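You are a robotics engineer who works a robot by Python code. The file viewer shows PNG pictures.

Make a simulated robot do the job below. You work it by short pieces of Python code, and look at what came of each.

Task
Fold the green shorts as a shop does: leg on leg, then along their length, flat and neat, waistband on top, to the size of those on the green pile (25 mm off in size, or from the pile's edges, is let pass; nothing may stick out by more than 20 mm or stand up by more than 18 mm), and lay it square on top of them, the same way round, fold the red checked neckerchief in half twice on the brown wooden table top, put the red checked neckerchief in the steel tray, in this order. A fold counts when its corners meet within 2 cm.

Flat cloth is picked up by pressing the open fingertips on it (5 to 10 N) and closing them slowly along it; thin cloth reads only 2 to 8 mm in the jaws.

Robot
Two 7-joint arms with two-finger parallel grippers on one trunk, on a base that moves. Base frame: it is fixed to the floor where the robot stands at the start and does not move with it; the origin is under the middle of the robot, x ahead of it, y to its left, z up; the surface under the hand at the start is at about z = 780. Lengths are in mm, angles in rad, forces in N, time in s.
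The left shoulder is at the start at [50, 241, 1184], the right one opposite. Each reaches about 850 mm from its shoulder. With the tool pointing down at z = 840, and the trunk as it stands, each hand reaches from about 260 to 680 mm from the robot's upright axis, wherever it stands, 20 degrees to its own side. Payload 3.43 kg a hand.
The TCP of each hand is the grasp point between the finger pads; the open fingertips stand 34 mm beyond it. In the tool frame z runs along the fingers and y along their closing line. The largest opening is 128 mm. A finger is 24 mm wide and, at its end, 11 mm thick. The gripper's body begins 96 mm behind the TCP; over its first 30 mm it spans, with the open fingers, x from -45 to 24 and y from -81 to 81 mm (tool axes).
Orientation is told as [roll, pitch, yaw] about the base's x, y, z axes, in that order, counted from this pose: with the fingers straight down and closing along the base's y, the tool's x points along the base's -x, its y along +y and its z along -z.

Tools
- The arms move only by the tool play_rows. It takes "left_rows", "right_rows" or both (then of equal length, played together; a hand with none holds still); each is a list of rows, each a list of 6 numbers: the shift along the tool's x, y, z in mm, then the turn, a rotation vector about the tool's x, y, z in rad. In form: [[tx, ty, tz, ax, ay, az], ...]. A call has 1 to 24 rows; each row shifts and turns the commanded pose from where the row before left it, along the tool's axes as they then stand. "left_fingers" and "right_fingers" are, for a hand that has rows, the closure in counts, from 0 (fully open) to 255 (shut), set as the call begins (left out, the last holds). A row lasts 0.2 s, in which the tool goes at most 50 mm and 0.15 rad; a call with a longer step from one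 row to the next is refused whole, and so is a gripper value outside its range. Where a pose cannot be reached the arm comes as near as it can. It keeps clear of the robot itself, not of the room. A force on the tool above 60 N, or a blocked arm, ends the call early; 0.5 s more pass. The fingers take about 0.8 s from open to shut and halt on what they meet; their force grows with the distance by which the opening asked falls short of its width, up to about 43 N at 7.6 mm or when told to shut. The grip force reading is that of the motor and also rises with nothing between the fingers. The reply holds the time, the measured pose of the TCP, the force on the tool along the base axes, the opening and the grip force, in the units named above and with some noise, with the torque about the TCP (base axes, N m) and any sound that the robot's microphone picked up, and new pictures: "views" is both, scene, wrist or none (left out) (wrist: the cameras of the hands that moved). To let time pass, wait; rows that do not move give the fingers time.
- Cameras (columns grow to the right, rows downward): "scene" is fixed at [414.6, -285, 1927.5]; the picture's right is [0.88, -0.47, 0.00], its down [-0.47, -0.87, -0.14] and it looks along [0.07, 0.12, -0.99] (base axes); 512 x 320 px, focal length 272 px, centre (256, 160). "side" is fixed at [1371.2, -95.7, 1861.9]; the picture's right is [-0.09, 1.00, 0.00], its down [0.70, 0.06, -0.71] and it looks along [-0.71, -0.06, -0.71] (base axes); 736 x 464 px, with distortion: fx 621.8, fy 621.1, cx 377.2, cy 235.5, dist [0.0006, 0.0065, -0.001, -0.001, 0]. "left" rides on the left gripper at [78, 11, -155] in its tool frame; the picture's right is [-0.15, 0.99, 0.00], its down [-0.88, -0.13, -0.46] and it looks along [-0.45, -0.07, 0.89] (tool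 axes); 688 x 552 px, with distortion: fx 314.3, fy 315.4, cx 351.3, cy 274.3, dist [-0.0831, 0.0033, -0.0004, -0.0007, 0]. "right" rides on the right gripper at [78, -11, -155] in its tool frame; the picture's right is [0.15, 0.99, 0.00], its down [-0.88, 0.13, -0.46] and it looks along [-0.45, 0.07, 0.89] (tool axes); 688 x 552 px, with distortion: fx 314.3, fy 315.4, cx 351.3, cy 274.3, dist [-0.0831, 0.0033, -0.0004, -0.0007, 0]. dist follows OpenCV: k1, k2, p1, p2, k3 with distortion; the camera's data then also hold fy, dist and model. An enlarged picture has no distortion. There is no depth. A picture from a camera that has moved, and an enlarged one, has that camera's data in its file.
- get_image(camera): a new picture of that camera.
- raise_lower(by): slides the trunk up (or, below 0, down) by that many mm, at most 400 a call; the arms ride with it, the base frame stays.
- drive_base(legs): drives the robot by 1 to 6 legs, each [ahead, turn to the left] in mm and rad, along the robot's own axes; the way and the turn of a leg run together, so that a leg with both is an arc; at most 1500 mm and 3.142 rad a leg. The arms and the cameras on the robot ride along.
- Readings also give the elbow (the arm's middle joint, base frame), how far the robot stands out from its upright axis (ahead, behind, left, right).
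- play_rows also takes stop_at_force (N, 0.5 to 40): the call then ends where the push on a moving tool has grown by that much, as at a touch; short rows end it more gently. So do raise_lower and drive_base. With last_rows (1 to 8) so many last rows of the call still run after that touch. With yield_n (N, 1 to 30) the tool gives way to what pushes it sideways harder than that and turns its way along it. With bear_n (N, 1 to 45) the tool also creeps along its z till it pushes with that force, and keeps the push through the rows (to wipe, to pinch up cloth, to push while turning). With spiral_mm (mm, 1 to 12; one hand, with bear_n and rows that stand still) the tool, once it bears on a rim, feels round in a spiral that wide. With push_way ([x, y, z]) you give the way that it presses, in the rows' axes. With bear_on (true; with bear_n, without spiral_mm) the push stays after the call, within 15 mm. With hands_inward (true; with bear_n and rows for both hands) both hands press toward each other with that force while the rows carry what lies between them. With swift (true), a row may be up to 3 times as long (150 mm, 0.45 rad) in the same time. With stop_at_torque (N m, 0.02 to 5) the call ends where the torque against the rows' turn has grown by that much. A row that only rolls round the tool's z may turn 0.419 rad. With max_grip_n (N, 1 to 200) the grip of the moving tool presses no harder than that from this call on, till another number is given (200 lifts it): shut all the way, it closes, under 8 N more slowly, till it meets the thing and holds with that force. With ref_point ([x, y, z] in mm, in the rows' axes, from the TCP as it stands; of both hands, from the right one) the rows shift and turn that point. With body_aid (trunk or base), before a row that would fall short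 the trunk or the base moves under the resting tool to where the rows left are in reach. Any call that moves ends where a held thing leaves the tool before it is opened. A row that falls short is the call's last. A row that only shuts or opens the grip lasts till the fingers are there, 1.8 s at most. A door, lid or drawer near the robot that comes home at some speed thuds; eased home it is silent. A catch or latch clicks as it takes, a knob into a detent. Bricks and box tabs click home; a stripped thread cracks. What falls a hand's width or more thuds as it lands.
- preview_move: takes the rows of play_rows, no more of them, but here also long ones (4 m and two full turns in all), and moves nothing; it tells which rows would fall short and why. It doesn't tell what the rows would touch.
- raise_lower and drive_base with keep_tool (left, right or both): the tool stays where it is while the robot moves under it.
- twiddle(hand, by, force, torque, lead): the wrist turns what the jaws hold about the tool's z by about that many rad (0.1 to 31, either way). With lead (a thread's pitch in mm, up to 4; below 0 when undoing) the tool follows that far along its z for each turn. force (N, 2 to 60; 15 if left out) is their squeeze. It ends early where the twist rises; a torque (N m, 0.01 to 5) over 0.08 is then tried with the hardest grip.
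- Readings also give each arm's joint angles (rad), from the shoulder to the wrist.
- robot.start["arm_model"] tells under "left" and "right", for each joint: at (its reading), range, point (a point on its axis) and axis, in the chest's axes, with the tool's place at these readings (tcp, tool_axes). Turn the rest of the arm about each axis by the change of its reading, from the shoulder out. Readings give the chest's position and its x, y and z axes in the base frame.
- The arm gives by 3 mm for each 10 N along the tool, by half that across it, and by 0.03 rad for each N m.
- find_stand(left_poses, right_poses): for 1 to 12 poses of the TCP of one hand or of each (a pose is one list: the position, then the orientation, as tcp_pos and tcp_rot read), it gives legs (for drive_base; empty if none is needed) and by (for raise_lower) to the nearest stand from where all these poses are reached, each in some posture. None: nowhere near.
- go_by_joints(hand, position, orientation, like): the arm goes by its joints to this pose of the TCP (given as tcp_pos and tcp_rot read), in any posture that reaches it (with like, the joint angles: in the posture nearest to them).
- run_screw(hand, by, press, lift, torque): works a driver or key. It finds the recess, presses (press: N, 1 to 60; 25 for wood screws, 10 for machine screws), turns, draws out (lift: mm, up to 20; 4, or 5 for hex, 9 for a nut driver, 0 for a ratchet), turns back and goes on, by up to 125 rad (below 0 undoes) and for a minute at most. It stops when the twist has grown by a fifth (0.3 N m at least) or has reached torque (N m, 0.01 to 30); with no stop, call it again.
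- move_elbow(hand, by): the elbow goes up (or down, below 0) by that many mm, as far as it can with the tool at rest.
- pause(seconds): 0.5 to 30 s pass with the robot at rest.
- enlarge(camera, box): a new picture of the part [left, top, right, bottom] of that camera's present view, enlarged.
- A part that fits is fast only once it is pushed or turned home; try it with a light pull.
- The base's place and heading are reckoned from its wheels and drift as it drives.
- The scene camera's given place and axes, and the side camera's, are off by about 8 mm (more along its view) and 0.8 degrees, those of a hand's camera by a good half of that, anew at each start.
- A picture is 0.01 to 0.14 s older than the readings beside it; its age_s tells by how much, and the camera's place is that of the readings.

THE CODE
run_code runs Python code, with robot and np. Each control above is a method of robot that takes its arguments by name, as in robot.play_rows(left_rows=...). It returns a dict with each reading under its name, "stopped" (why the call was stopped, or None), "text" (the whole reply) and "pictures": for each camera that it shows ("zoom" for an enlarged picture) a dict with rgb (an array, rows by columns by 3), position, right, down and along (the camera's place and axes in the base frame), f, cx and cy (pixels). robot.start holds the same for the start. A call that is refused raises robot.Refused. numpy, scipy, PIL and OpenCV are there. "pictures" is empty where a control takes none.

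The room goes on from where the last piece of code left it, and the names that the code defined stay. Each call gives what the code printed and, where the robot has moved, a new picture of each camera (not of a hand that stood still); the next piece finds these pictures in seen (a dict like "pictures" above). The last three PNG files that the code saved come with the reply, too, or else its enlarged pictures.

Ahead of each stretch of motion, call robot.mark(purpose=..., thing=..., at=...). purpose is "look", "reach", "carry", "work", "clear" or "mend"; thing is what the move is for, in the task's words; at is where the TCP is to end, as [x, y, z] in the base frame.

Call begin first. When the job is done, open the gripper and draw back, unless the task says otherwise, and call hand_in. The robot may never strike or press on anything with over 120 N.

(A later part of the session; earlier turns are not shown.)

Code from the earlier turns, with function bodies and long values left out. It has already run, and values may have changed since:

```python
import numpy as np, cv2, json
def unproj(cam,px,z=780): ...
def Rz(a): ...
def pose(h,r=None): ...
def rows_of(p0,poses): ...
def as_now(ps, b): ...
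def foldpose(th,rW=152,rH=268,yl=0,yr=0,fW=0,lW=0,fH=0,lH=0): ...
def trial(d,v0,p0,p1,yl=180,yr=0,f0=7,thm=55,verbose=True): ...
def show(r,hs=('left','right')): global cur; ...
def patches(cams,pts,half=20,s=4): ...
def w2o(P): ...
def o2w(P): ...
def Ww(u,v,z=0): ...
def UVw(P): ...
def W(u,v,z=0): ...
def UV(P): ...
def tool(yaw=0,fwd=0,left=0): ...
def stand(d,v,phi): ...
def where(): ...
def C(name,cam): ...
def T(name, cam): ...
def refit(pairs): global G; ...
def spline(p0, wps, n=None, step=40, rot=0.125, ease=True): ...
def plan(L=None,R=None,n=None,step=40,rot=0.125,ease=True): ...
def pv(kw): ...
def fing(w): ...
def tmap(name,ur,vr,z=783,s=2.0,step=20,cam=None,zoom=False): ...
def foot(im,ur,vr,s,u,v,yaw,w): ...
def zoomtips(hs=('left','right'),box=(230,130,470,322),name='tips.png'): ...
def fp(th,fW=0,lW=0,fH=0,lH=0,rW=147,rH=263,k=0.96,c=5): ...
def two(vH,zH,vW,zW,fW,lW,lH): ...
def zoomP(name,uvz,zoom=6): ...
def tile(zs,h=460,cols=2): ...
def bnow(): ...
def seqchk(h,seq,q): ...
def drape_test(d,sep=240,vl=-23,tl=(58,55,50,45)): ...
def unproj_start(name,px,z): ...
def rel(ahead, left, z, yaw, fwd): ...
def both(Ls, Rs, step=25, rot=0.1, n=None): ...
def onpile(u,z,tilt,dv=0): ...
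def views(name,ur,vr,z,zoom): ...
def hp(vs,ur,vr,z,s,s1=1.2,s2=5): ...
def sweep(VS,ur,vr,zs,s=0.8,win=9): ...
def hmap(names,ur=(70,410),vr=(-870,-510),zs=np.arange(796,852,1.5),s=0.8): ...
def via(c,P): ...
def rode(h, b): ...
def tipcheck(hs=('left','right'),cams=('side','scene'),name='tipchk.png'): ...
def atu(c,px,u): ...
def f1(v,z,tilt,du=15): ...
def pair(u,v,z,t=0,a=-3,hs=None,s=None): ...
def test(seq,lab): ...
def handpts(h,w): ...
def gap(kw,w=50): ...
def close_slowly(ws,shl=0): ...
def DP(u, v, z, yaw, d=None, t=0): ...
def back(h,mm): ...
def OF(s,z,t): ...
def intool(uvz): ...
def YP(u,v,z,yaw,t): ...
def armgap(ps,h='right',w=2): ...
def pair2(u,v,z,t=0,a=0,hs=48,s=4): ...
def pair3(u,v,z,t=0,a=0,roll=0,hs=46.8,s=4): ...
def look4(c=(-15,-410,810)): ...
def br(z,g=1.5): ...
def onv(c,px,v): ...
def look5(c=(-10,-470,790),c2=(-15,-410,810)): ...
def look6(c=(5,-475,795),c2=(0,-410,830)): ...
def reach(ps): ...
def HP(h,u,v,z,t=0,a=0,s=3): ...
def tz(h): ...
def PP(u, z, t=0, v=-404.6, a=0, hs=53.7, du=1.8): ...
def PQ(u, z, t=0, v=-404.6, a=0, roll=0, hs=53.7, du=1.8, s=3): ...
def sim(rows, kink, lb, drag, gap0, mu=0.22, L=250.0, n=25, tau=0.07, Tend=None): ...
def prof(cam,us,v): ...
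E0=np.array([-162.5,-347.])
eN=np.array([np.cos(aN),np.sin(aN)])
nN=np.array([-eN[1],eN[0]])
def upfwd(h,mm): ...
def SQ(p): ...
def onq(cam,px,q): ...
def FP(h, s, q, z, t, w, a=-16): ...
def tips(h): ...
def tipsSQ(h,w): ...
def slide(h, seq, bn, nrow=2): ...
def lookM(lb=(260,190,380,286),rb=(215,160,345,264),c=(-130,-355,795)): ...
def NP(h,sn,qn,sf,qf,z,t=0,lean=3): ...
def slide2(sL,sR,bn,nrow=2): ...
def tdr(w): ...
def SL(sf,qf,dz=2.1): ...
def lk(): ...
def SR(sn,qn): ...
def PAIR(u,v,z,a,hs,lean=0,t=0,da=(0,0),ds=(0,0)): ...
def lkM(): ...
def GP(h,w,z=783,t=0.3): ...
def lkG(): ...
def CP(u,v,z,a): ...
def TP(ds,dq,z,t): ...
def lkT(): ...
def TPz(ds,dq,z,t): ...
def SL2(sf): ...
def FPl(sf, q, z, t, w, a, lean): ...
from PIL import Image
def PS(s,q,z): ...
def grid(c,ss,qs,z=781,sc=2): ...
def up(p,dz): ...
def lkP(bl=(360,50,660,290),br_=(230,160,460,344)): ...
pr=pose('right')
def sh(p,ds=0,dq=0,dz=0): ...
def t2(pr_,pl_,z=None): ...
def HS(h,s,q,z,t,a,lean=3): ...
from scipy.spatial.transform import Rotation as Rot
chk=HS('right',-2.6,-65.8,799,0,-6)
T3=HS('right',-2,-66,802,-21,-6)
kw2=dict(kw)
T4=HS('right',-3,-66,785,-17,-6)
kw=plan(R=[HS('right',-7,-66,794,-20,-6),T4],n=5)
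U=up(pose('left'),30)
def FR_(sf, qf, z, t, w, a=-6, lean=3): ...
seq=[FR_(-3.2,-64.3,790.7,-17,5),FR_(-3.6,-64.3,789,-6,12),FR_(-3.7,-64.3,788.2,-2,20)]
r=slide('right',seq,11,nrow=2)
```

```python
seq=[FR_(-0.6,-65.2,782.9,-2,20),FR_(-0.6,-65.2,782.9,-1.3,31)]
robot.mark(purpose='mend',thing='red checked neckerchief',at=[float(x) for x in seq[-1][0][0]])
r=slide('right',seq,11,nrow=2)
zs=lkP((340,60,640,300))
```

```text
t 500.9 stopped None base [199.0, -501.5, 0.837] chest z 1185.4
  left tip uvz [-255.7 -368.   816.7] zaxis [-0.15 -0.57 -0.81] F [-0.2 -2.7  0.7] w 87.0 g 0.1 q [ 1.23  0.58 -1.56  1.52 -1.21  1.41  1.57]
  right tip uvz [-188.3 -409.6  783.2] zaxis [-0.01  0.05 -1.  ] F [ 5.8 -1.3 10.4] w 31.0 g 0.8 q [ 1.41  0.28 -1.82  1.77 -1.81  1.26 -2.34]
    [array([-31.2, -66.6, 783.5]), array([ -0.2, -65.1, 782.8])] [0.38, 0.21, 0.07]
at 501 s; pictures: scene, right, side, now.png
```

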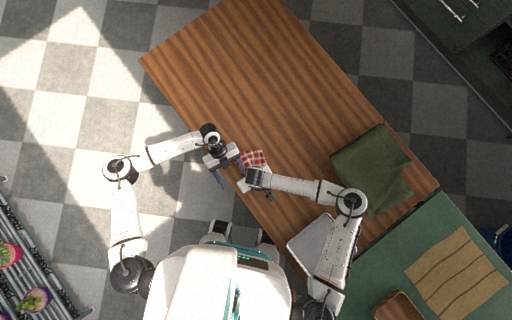

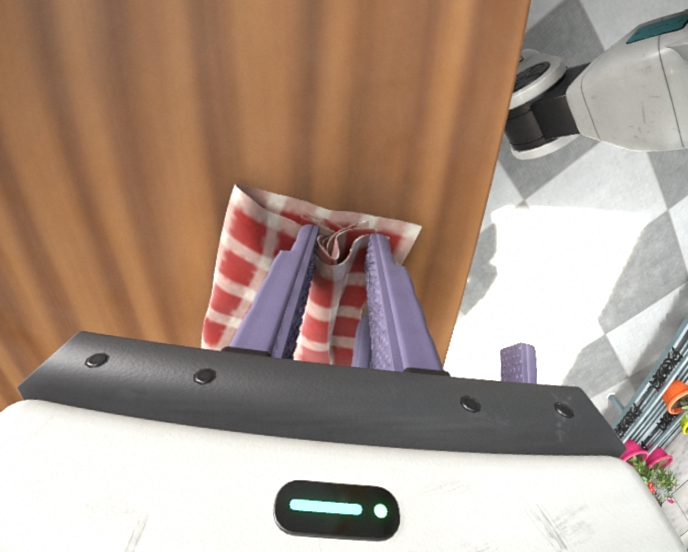

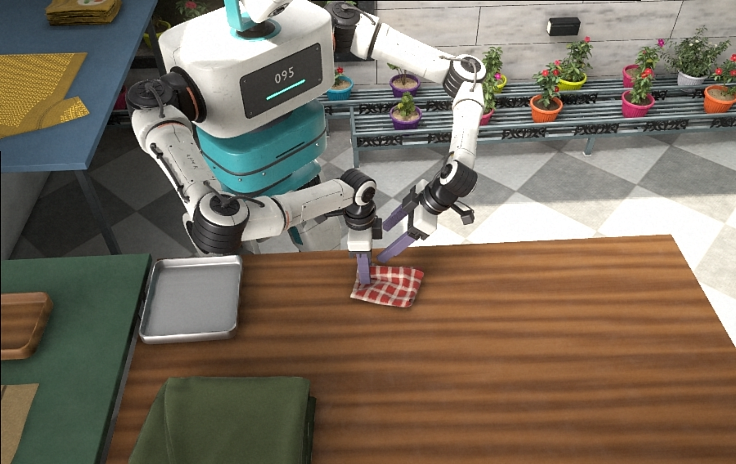

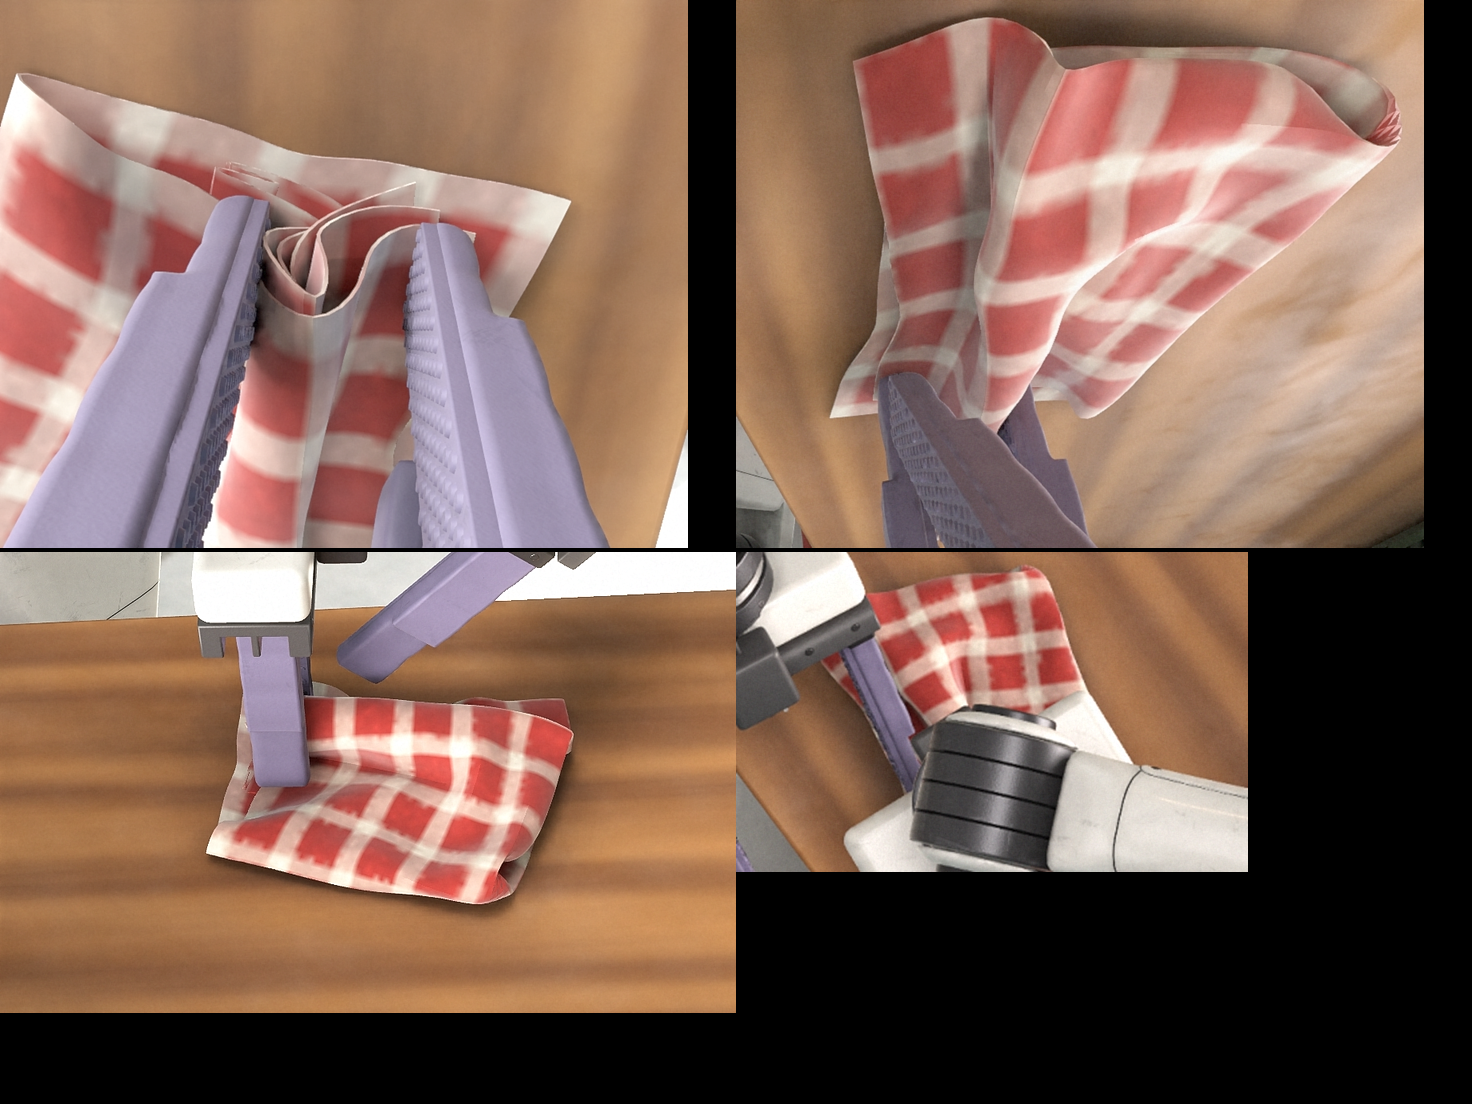

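```python
Hh,wh,ah=NP('right',-22,-101,34,-103,803,0,0)
robot.mark(purpose='mend',thing='red checked neckerchief',at=[float(x) for x in Hh[0]])
r=robot.play_rows(**plan(R=[sh(pose('right'),1,0,24)],n=3)); show(r)
kw=plan(R=[sh(pose('right'),3,-24,2),Hh],n=5); assert pv(kw)
r=robot.play_rows(right_rows=kw['right_rows'][:3]); 
r=robot.play_rows(right_rows=kw['right_rows'][3:],right_fingers=fing(wh)); show(r)
print(tipsSQ('right',r['right_width']))
zs=lkP((340,60,640,300),(220,170,470,370))
```

```text
t 502.0 stopped None base [199.0, -501.5, 0.837] chest z 1185.4
  left tip uvz [-255.5 -367.6  816.7] zaxis [-0.15 -0.57 -0.81] F [ 0.1 -2.5  0.7] w 87.0 g 0.1 q [ 1.23  0.58 -1.56  1.52 -1.21  1.41  1.57]
  right tip uvz [-188.7 -409.9  803.6] zaxis [-0.02  0.05 -1.  ] F [ 1.6 -1.6 -1.5] w 30.8 g 0.1 q [ 1.45  0.29 -1.79  1.79 -1.76  1.29 -2.36]
preview 5 rows 12.0 0.04 every row is in reach
t 504.2 stopped None base [199.0, -501.5, 0.837] chest z 1185.4
  left tip uvz [-255.5 -367.6  816.5] zaxis [-0.15 -0.57 -0.81] F [-0.1 -2.5  0.6] w 87.0 g 0.1 q [ 1.23  0.58 -1.56  1.52 -1.21  1.41  1.57]
  right tip uvz [-172.2 -449.   803.1] zaxis [ 0.  0. -1.] F [ 0.5 -1.2  1. ] w 55.6 g 0.1 q [ 1.46  0.37 -1.81  1.89 -1.77  1.33 -2.25]
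[array([ -21.4, -101.1,  803.1]), array([  34.2, -103.4,  803.1])]
at 504 s; pictures: scene, right, side, now.png
```

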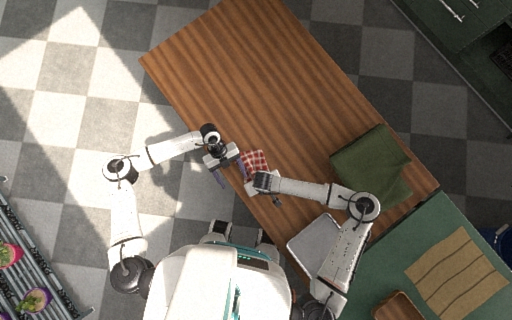

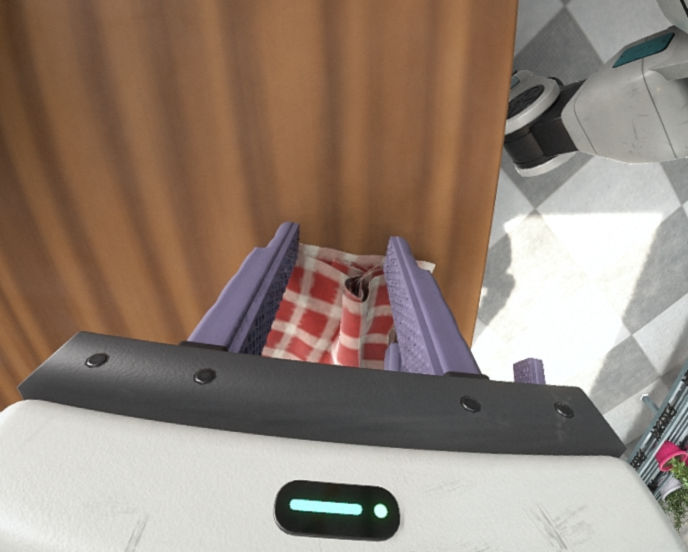

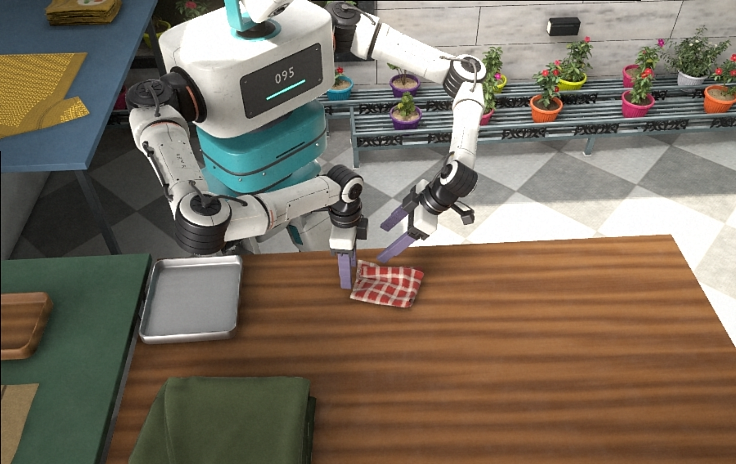

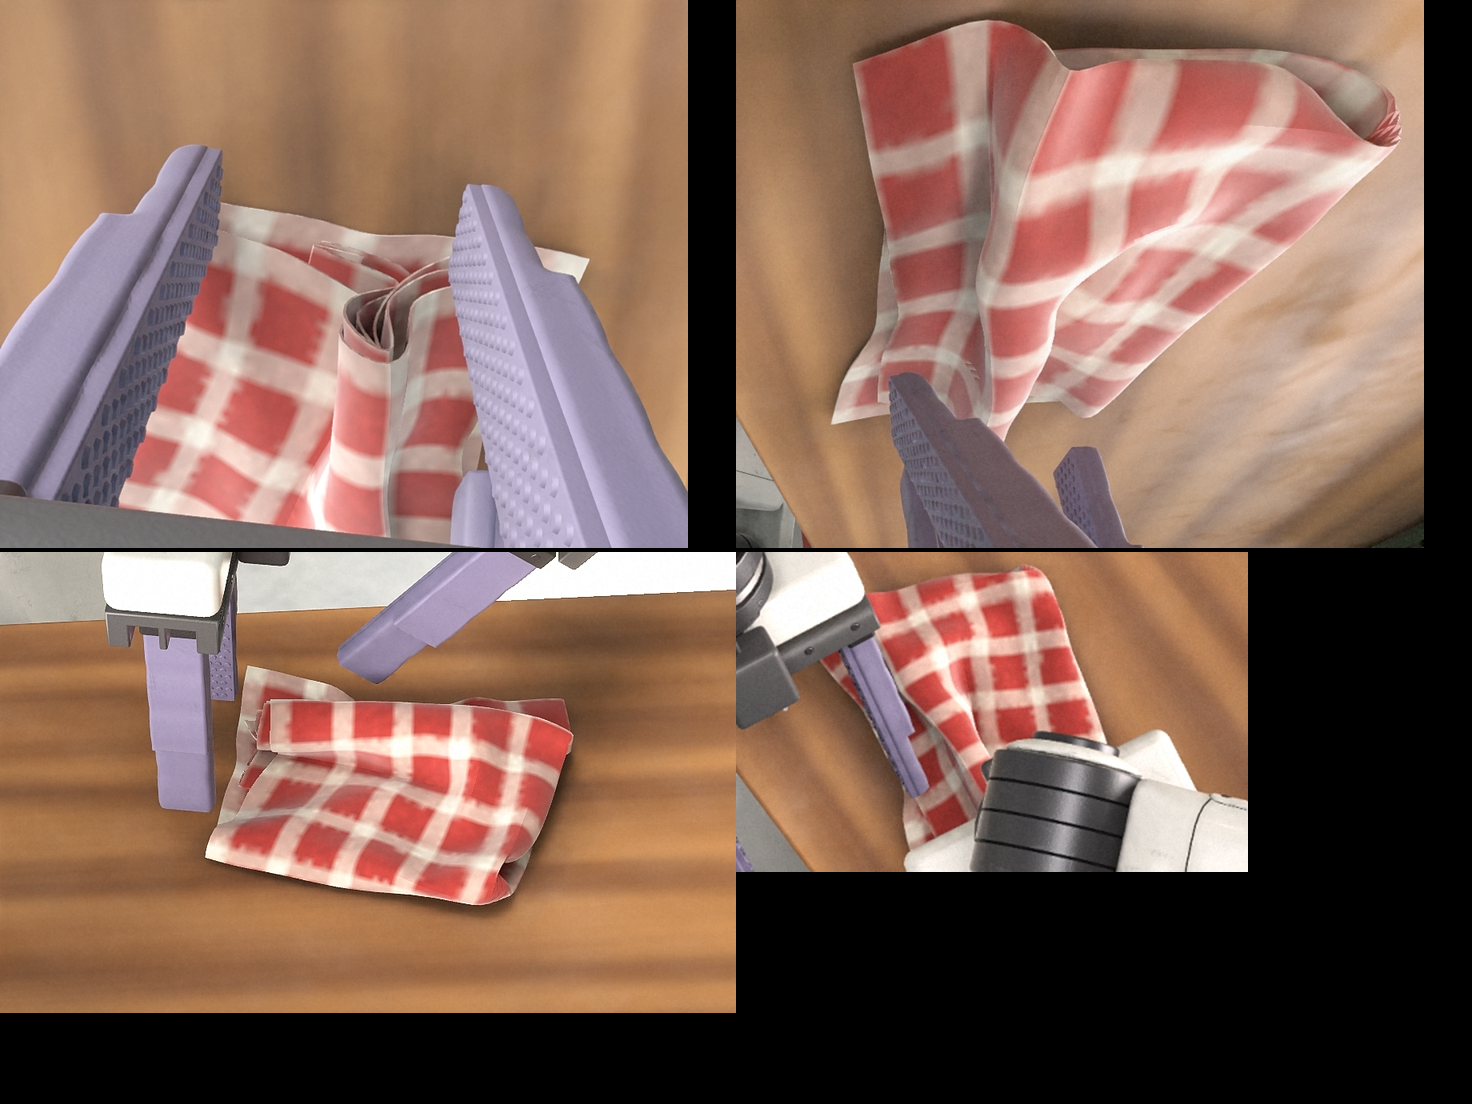

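```python
zr=robot.enlarge(camera='right',box=[290,225,440,345])['pictures']['zoom']
zsd=robot.enlarge(camera='side',box=[325,245,405,305])['pictures']['zoom']
zl=robot.enlarge(camera='left',box=[375,130,535,258])['pictures']['zoom']
a=grid(zr,range(-60,60,10),range(-100,-60,10),z=782); b=grid(zsd,range(-60,80,20),range(-100,-50,10),z=782); c=grid(zl,range(-60,60,20),range(-100,0,20),z=782)
Image.fromarray(a).save('gr.png'); Image.fromarray(b).save('gs.png'); Image.fromarray(c).save('gl.png')
```

```text
at 504 s; pictures: gr.png, gs.png, gl.png
```

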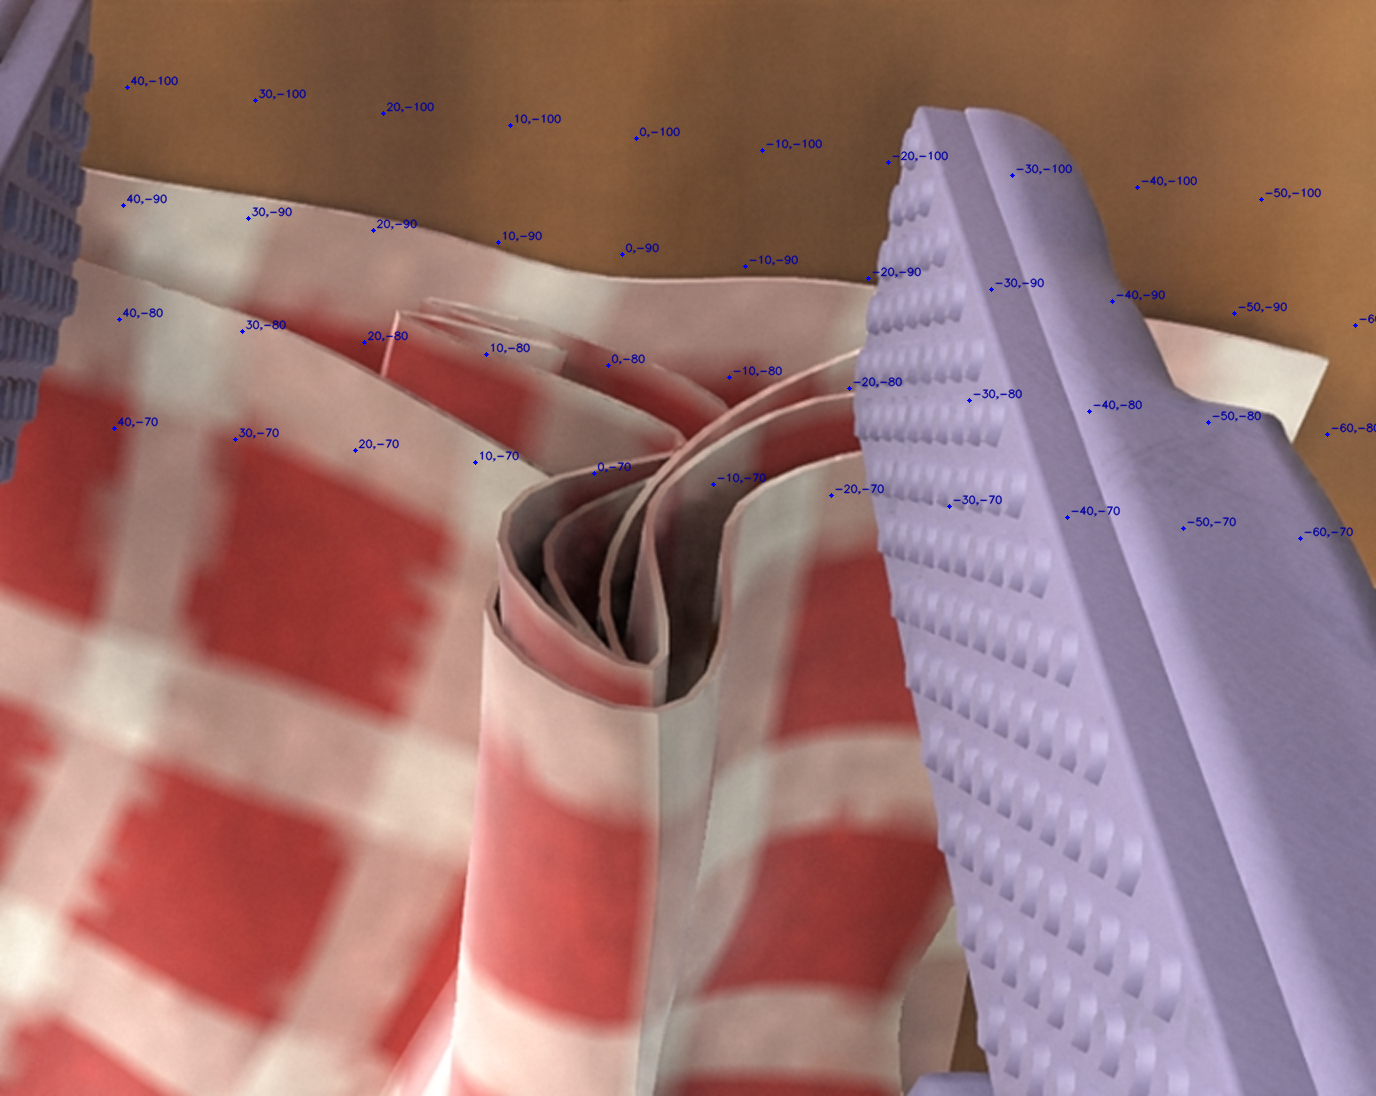

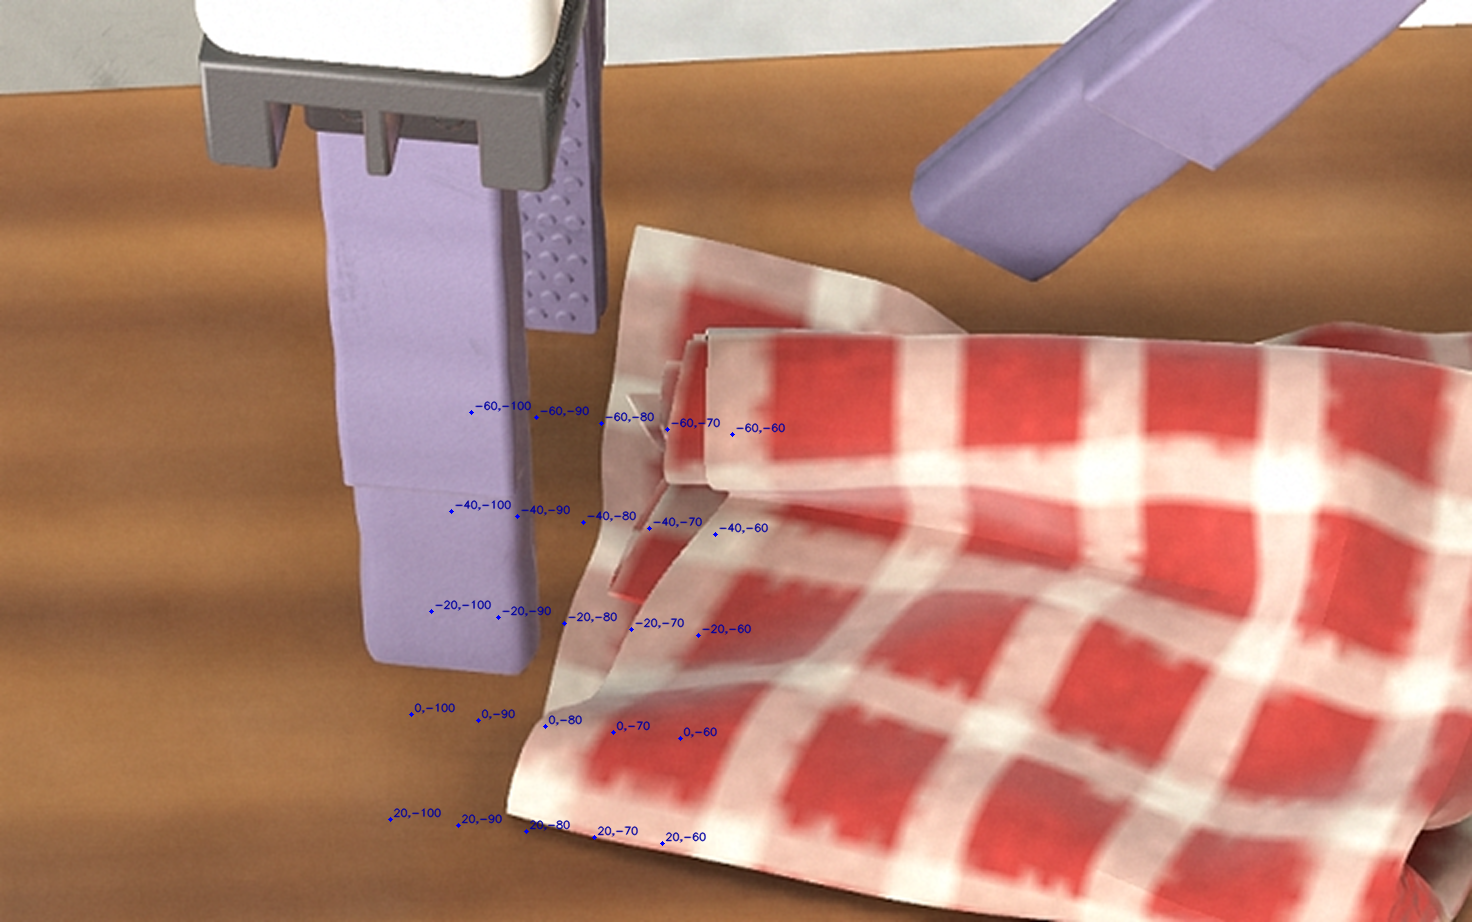

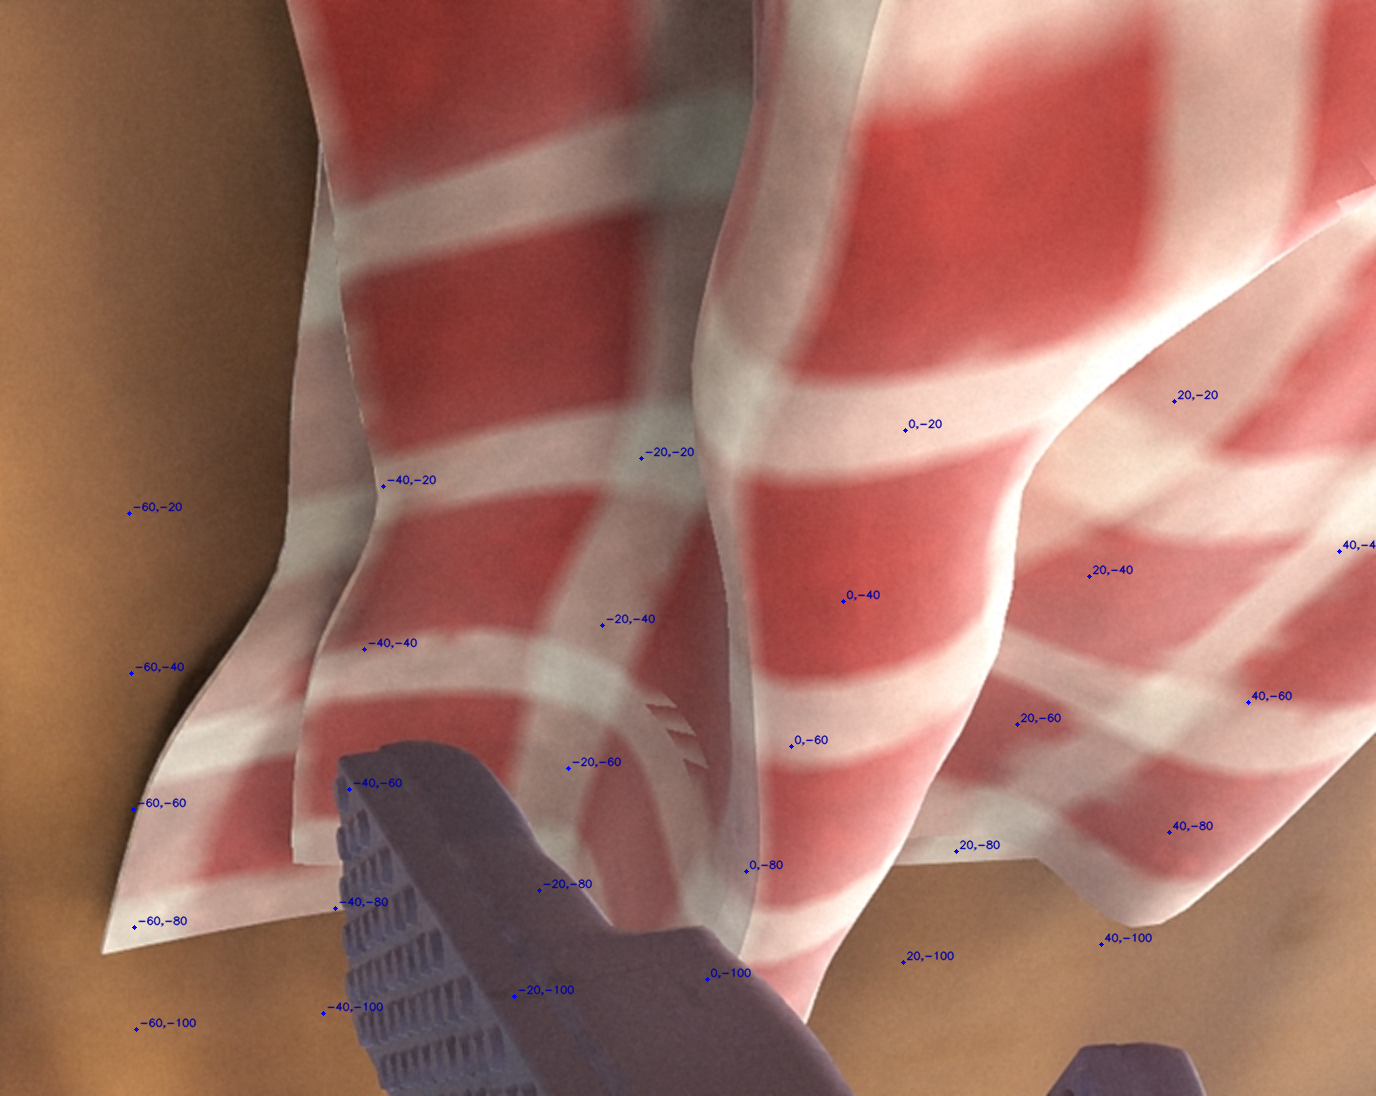

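```python
print(SQ(unproj(zr,(459,53.5),803.1)),SQ(unproj(zr,(428.5,210),803.1)))
Hh,wh,ah=NP('right',-20,-95.2,21,-96.8,788,-1,-2); print(wh,ah)
robot.mark(purpose='mend',thing='red checked neckerchief',at=[float(x) for x in Hh[0]])
kw=plan(R=[up(Hh,9),Hh],n=4); assert pv(kw)
r=robot.play_rows(**kw,right_fingers=fing(wh)); show(r)
print(tipsSQ('right',r['right_width']))
def lkR(box=(280,190,430,310)):
    global zr,zsd
    zr=robot.enlarge(camera='right',box=list(box))['pictures']['zoom']
    zsd=robot.enlarge(camera='side',box=[325,245,405,305])['pictures']['zoom']
    a=grid(zr,range(-70,100,10),range(-100,-60,10),z=782)
    Image.fromarray(a).save('gr.png'); Image.fromarray(zsd['rgb']).save('gs.png')
lkR()
```

```text
[599.  180.2 803.1] [596.3 204.9 803.1]
41.03745783876296 -11.234798858738857
preview 4 rows 5.5 0.02 every row is in reach
t 505.3 stopped None base [199.0, -501.5, 0.837] chest z 1185.4
  left tip uvz [-255.5 -367.6  816.5] zaxis [-0.15 -0.57 -0.81] F [-0.2 -2.5  0.7] w 87.0 g 0.0 q [ 1.23  0.58 -1.56  1.52 -1.21  1.41  1.57]
  right tip uvz [-177.7 -442.   787.4] zaxis [-0.02 -0.03 -1.  ] F [ 1.4 -1.5  2.7] w 40.8 g 0.1 q [ 1.42  0.33 -1.82  1.8  -1.74  1.33 -2.29]
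[array([-20.5, -95.4, 787.8]), array([ 20.3, -97.1, 787.1])]
at 505 s; pictures: scene, right, side, gr.png, gs.png
```

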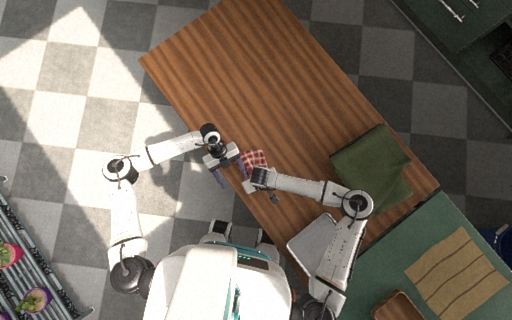

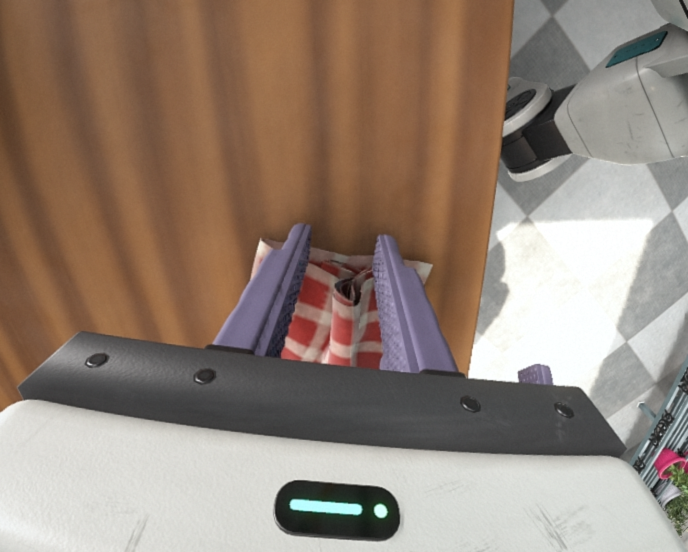

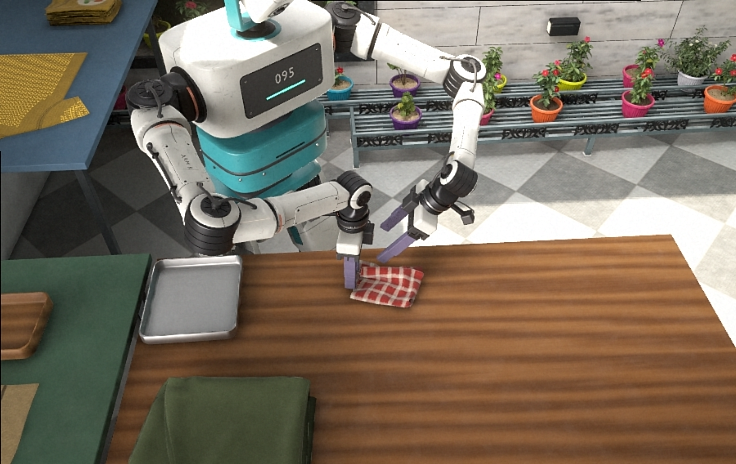

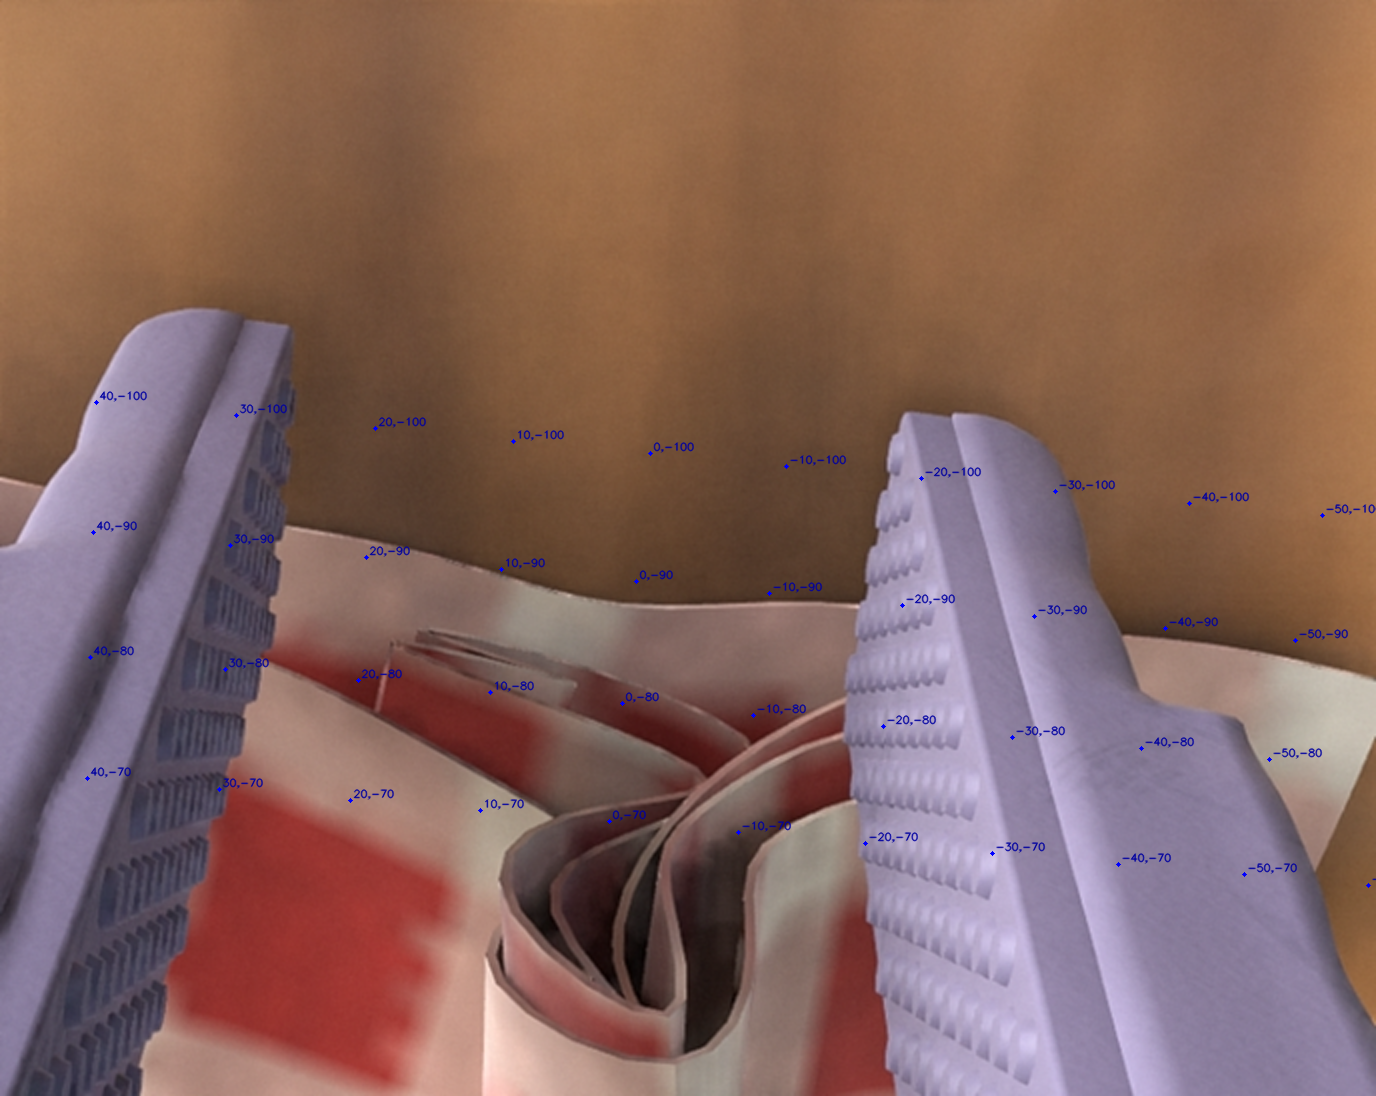

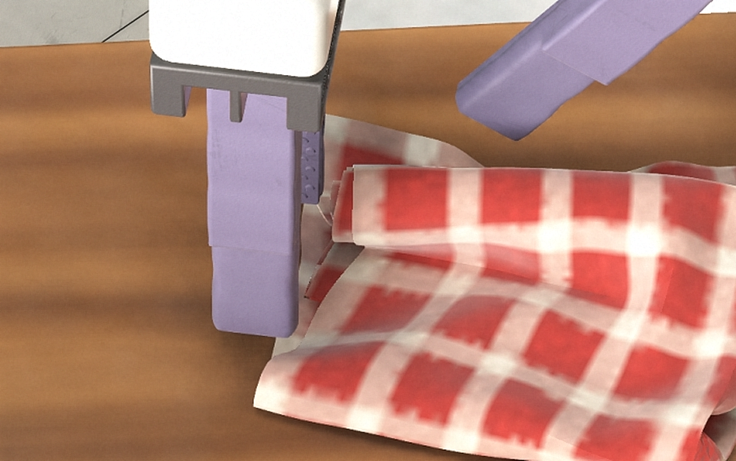

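```python
def FRn(sn,qn,sf,qf,zf,t,lean):
    # right hand from both inner edges, height given at the far one
    w=np.hypot(sf-sn,qf-qn); return NP('right',sn,qn,sf,qf,zf-w*np.tan(np.radians(t)),t,lean)
s0=FRn(-20.3,-93,20.5,-96,782.5,-1,-2)
robot.mark(purpose='mend',thing='red checked neckerchief',at=[float(x) for x in s0[0][0]])
kw=plan(R=[up(s0[0],4),s0[0]],n=2,ease=False); kw['right_rows']+=[[0]*6]*2
r=robot.play_rows(**kw,bear_n=14); show(r); print(tipsSQ('right',r['right_width']))
s1=FRn(-30.3,-92.6,20.5,-96,782.5,-0.85,-2)
r=slide('right',[s0,s1],14)
lkR((290,200,450,328))
```

```text
t 506.3 stopped None base [199.0, -501.5, 0.837] chest z 1185.5
  left tip uvz [-255.9 -367.9  816.6] zaxis [-0.15 -0.57 -0.81] F [-0.1 -2.4  0.4] w 87.0 g 0.1 q [ 1.23  0.58 -1.56  1.52 -1.21  1.41  1.57]
  right tip uvz [-177.1 -439.7  781. ] zaxis [-0.02 -0.03 -1.  ] F [ 1.2 -4.6 12.8] w 40.8 g 0.1 q [ 1.41  0.32 -1.83  1.78 -1.76  1.32 -2.27]
[array([-20.3, -92.5, 781.3]), array([ 20.4, -95.3, 780.8])]
t 507.2 stopped None base [199.0, -501.5, 0.837] chest z 1185.4
  left tip uvz [-255.7 -368.1  816.7] zaxis [-0.15 -0.57 -0.81] F [ 0.2 -2.4  0.3] w 87.0 g 0.1 q [ 1.23  0.58 -1.56  1.52 -1.21  1.41  1.57]
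  right tip uvz [-180.5 -438.2  780.9] zaxis [-0.01 -0.02 -1.  ] F [ 4.8 -3.1 15.4] w 50.4 g 0.0 q [ 1.41  0.31 -1.83  1.79 -1.77  1.32 -2.25]
    [array([-28.7, -91.2, 781.1]), array([ 21.6, -94.5, 780.7])] [0.47, 0.35, 0.07]
at 507 s; pictures: scene, right, side, gr.png, gs.png
```

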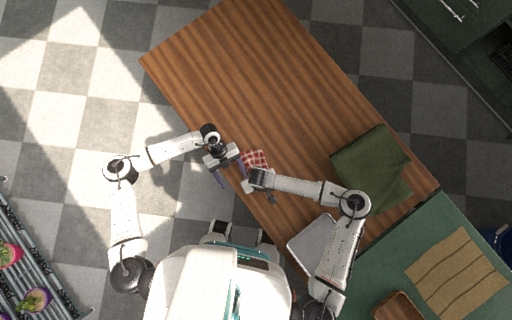

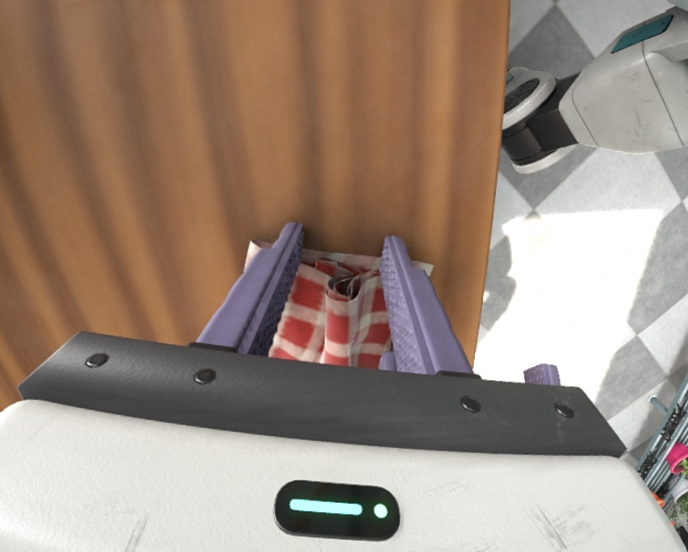

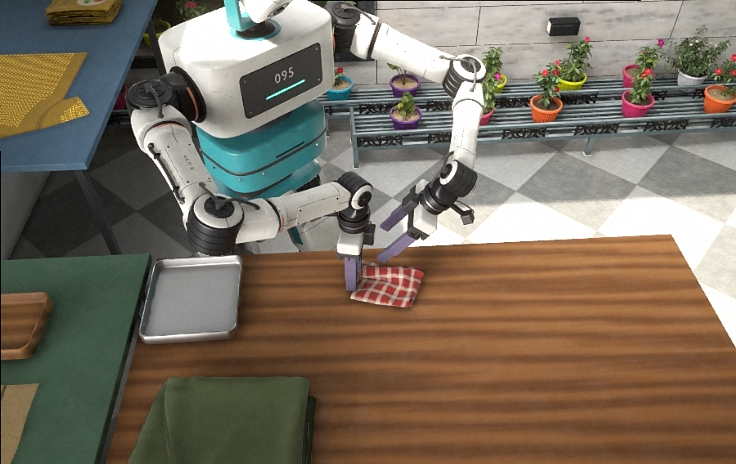

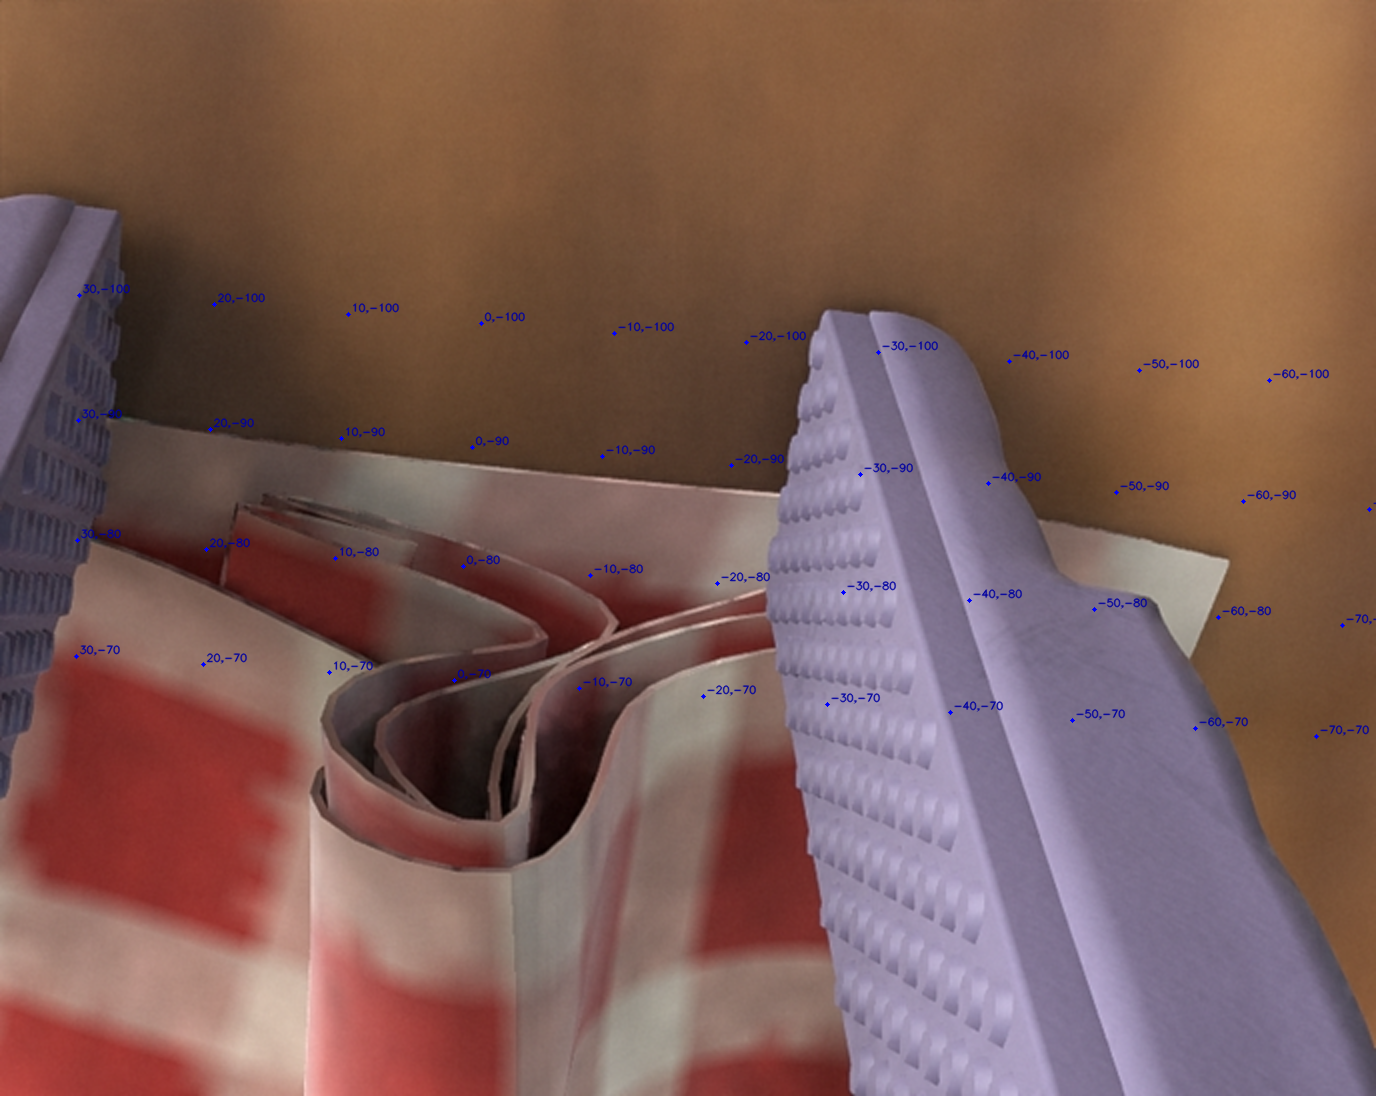

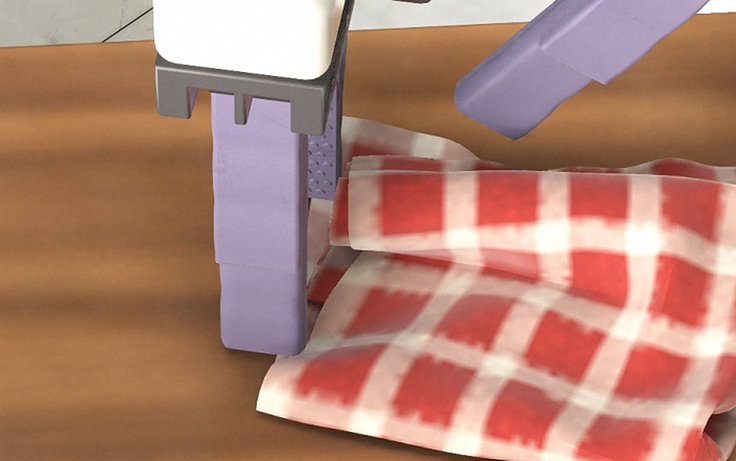

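```python
s2=FRn(-41.3,-92.6,20.5,-96,782.5,-0.75,-2)
robot.mark(purpose='mend',thing='red checked neckerchief',at=[float(x) for x in s2[0][0]])
r=slide('right',[s1,s2],14)
lkR((290,200,450,328))
zl=robot.enlarge(camera='left',box=[375,150,495,246])['pictures']['zoom']
Image.fromarray(grid(zl,range(-70,60,10),range(-100,0,10),z=782)).save('gl.png')
```

```text
t 508.1 stopped None base [199.0, -501.5, 0.837] chest z 1185.4
  left tip uvz [-255.8 -367.9  816.7] zaxis [-0.15 -0.57 -0.81] F [-0.1 -2.5  0.4] w 87.0 g 0.1 q [ 1.23  0.58 -1.56  1.52 -1.21  1.41  1.57]
  right tip uvz [-185.1 -437.   780.9] zaxis [-0.01 -0.02 -1.  ] F [ 4.9 -1.3 14.7] w 61.2 g 0.0 q [ 1.41  0.3  -1.83  1.79 -1.77  1.32 -2.25]
    [array([-38.8, -90.8, 781.1]), array([ 22.3, -94.1, 780.7])] [0.38, 0.19, 0.02]
at 508 s; pictures: scene, right, side, gr.png, gs.png, gl.png
```

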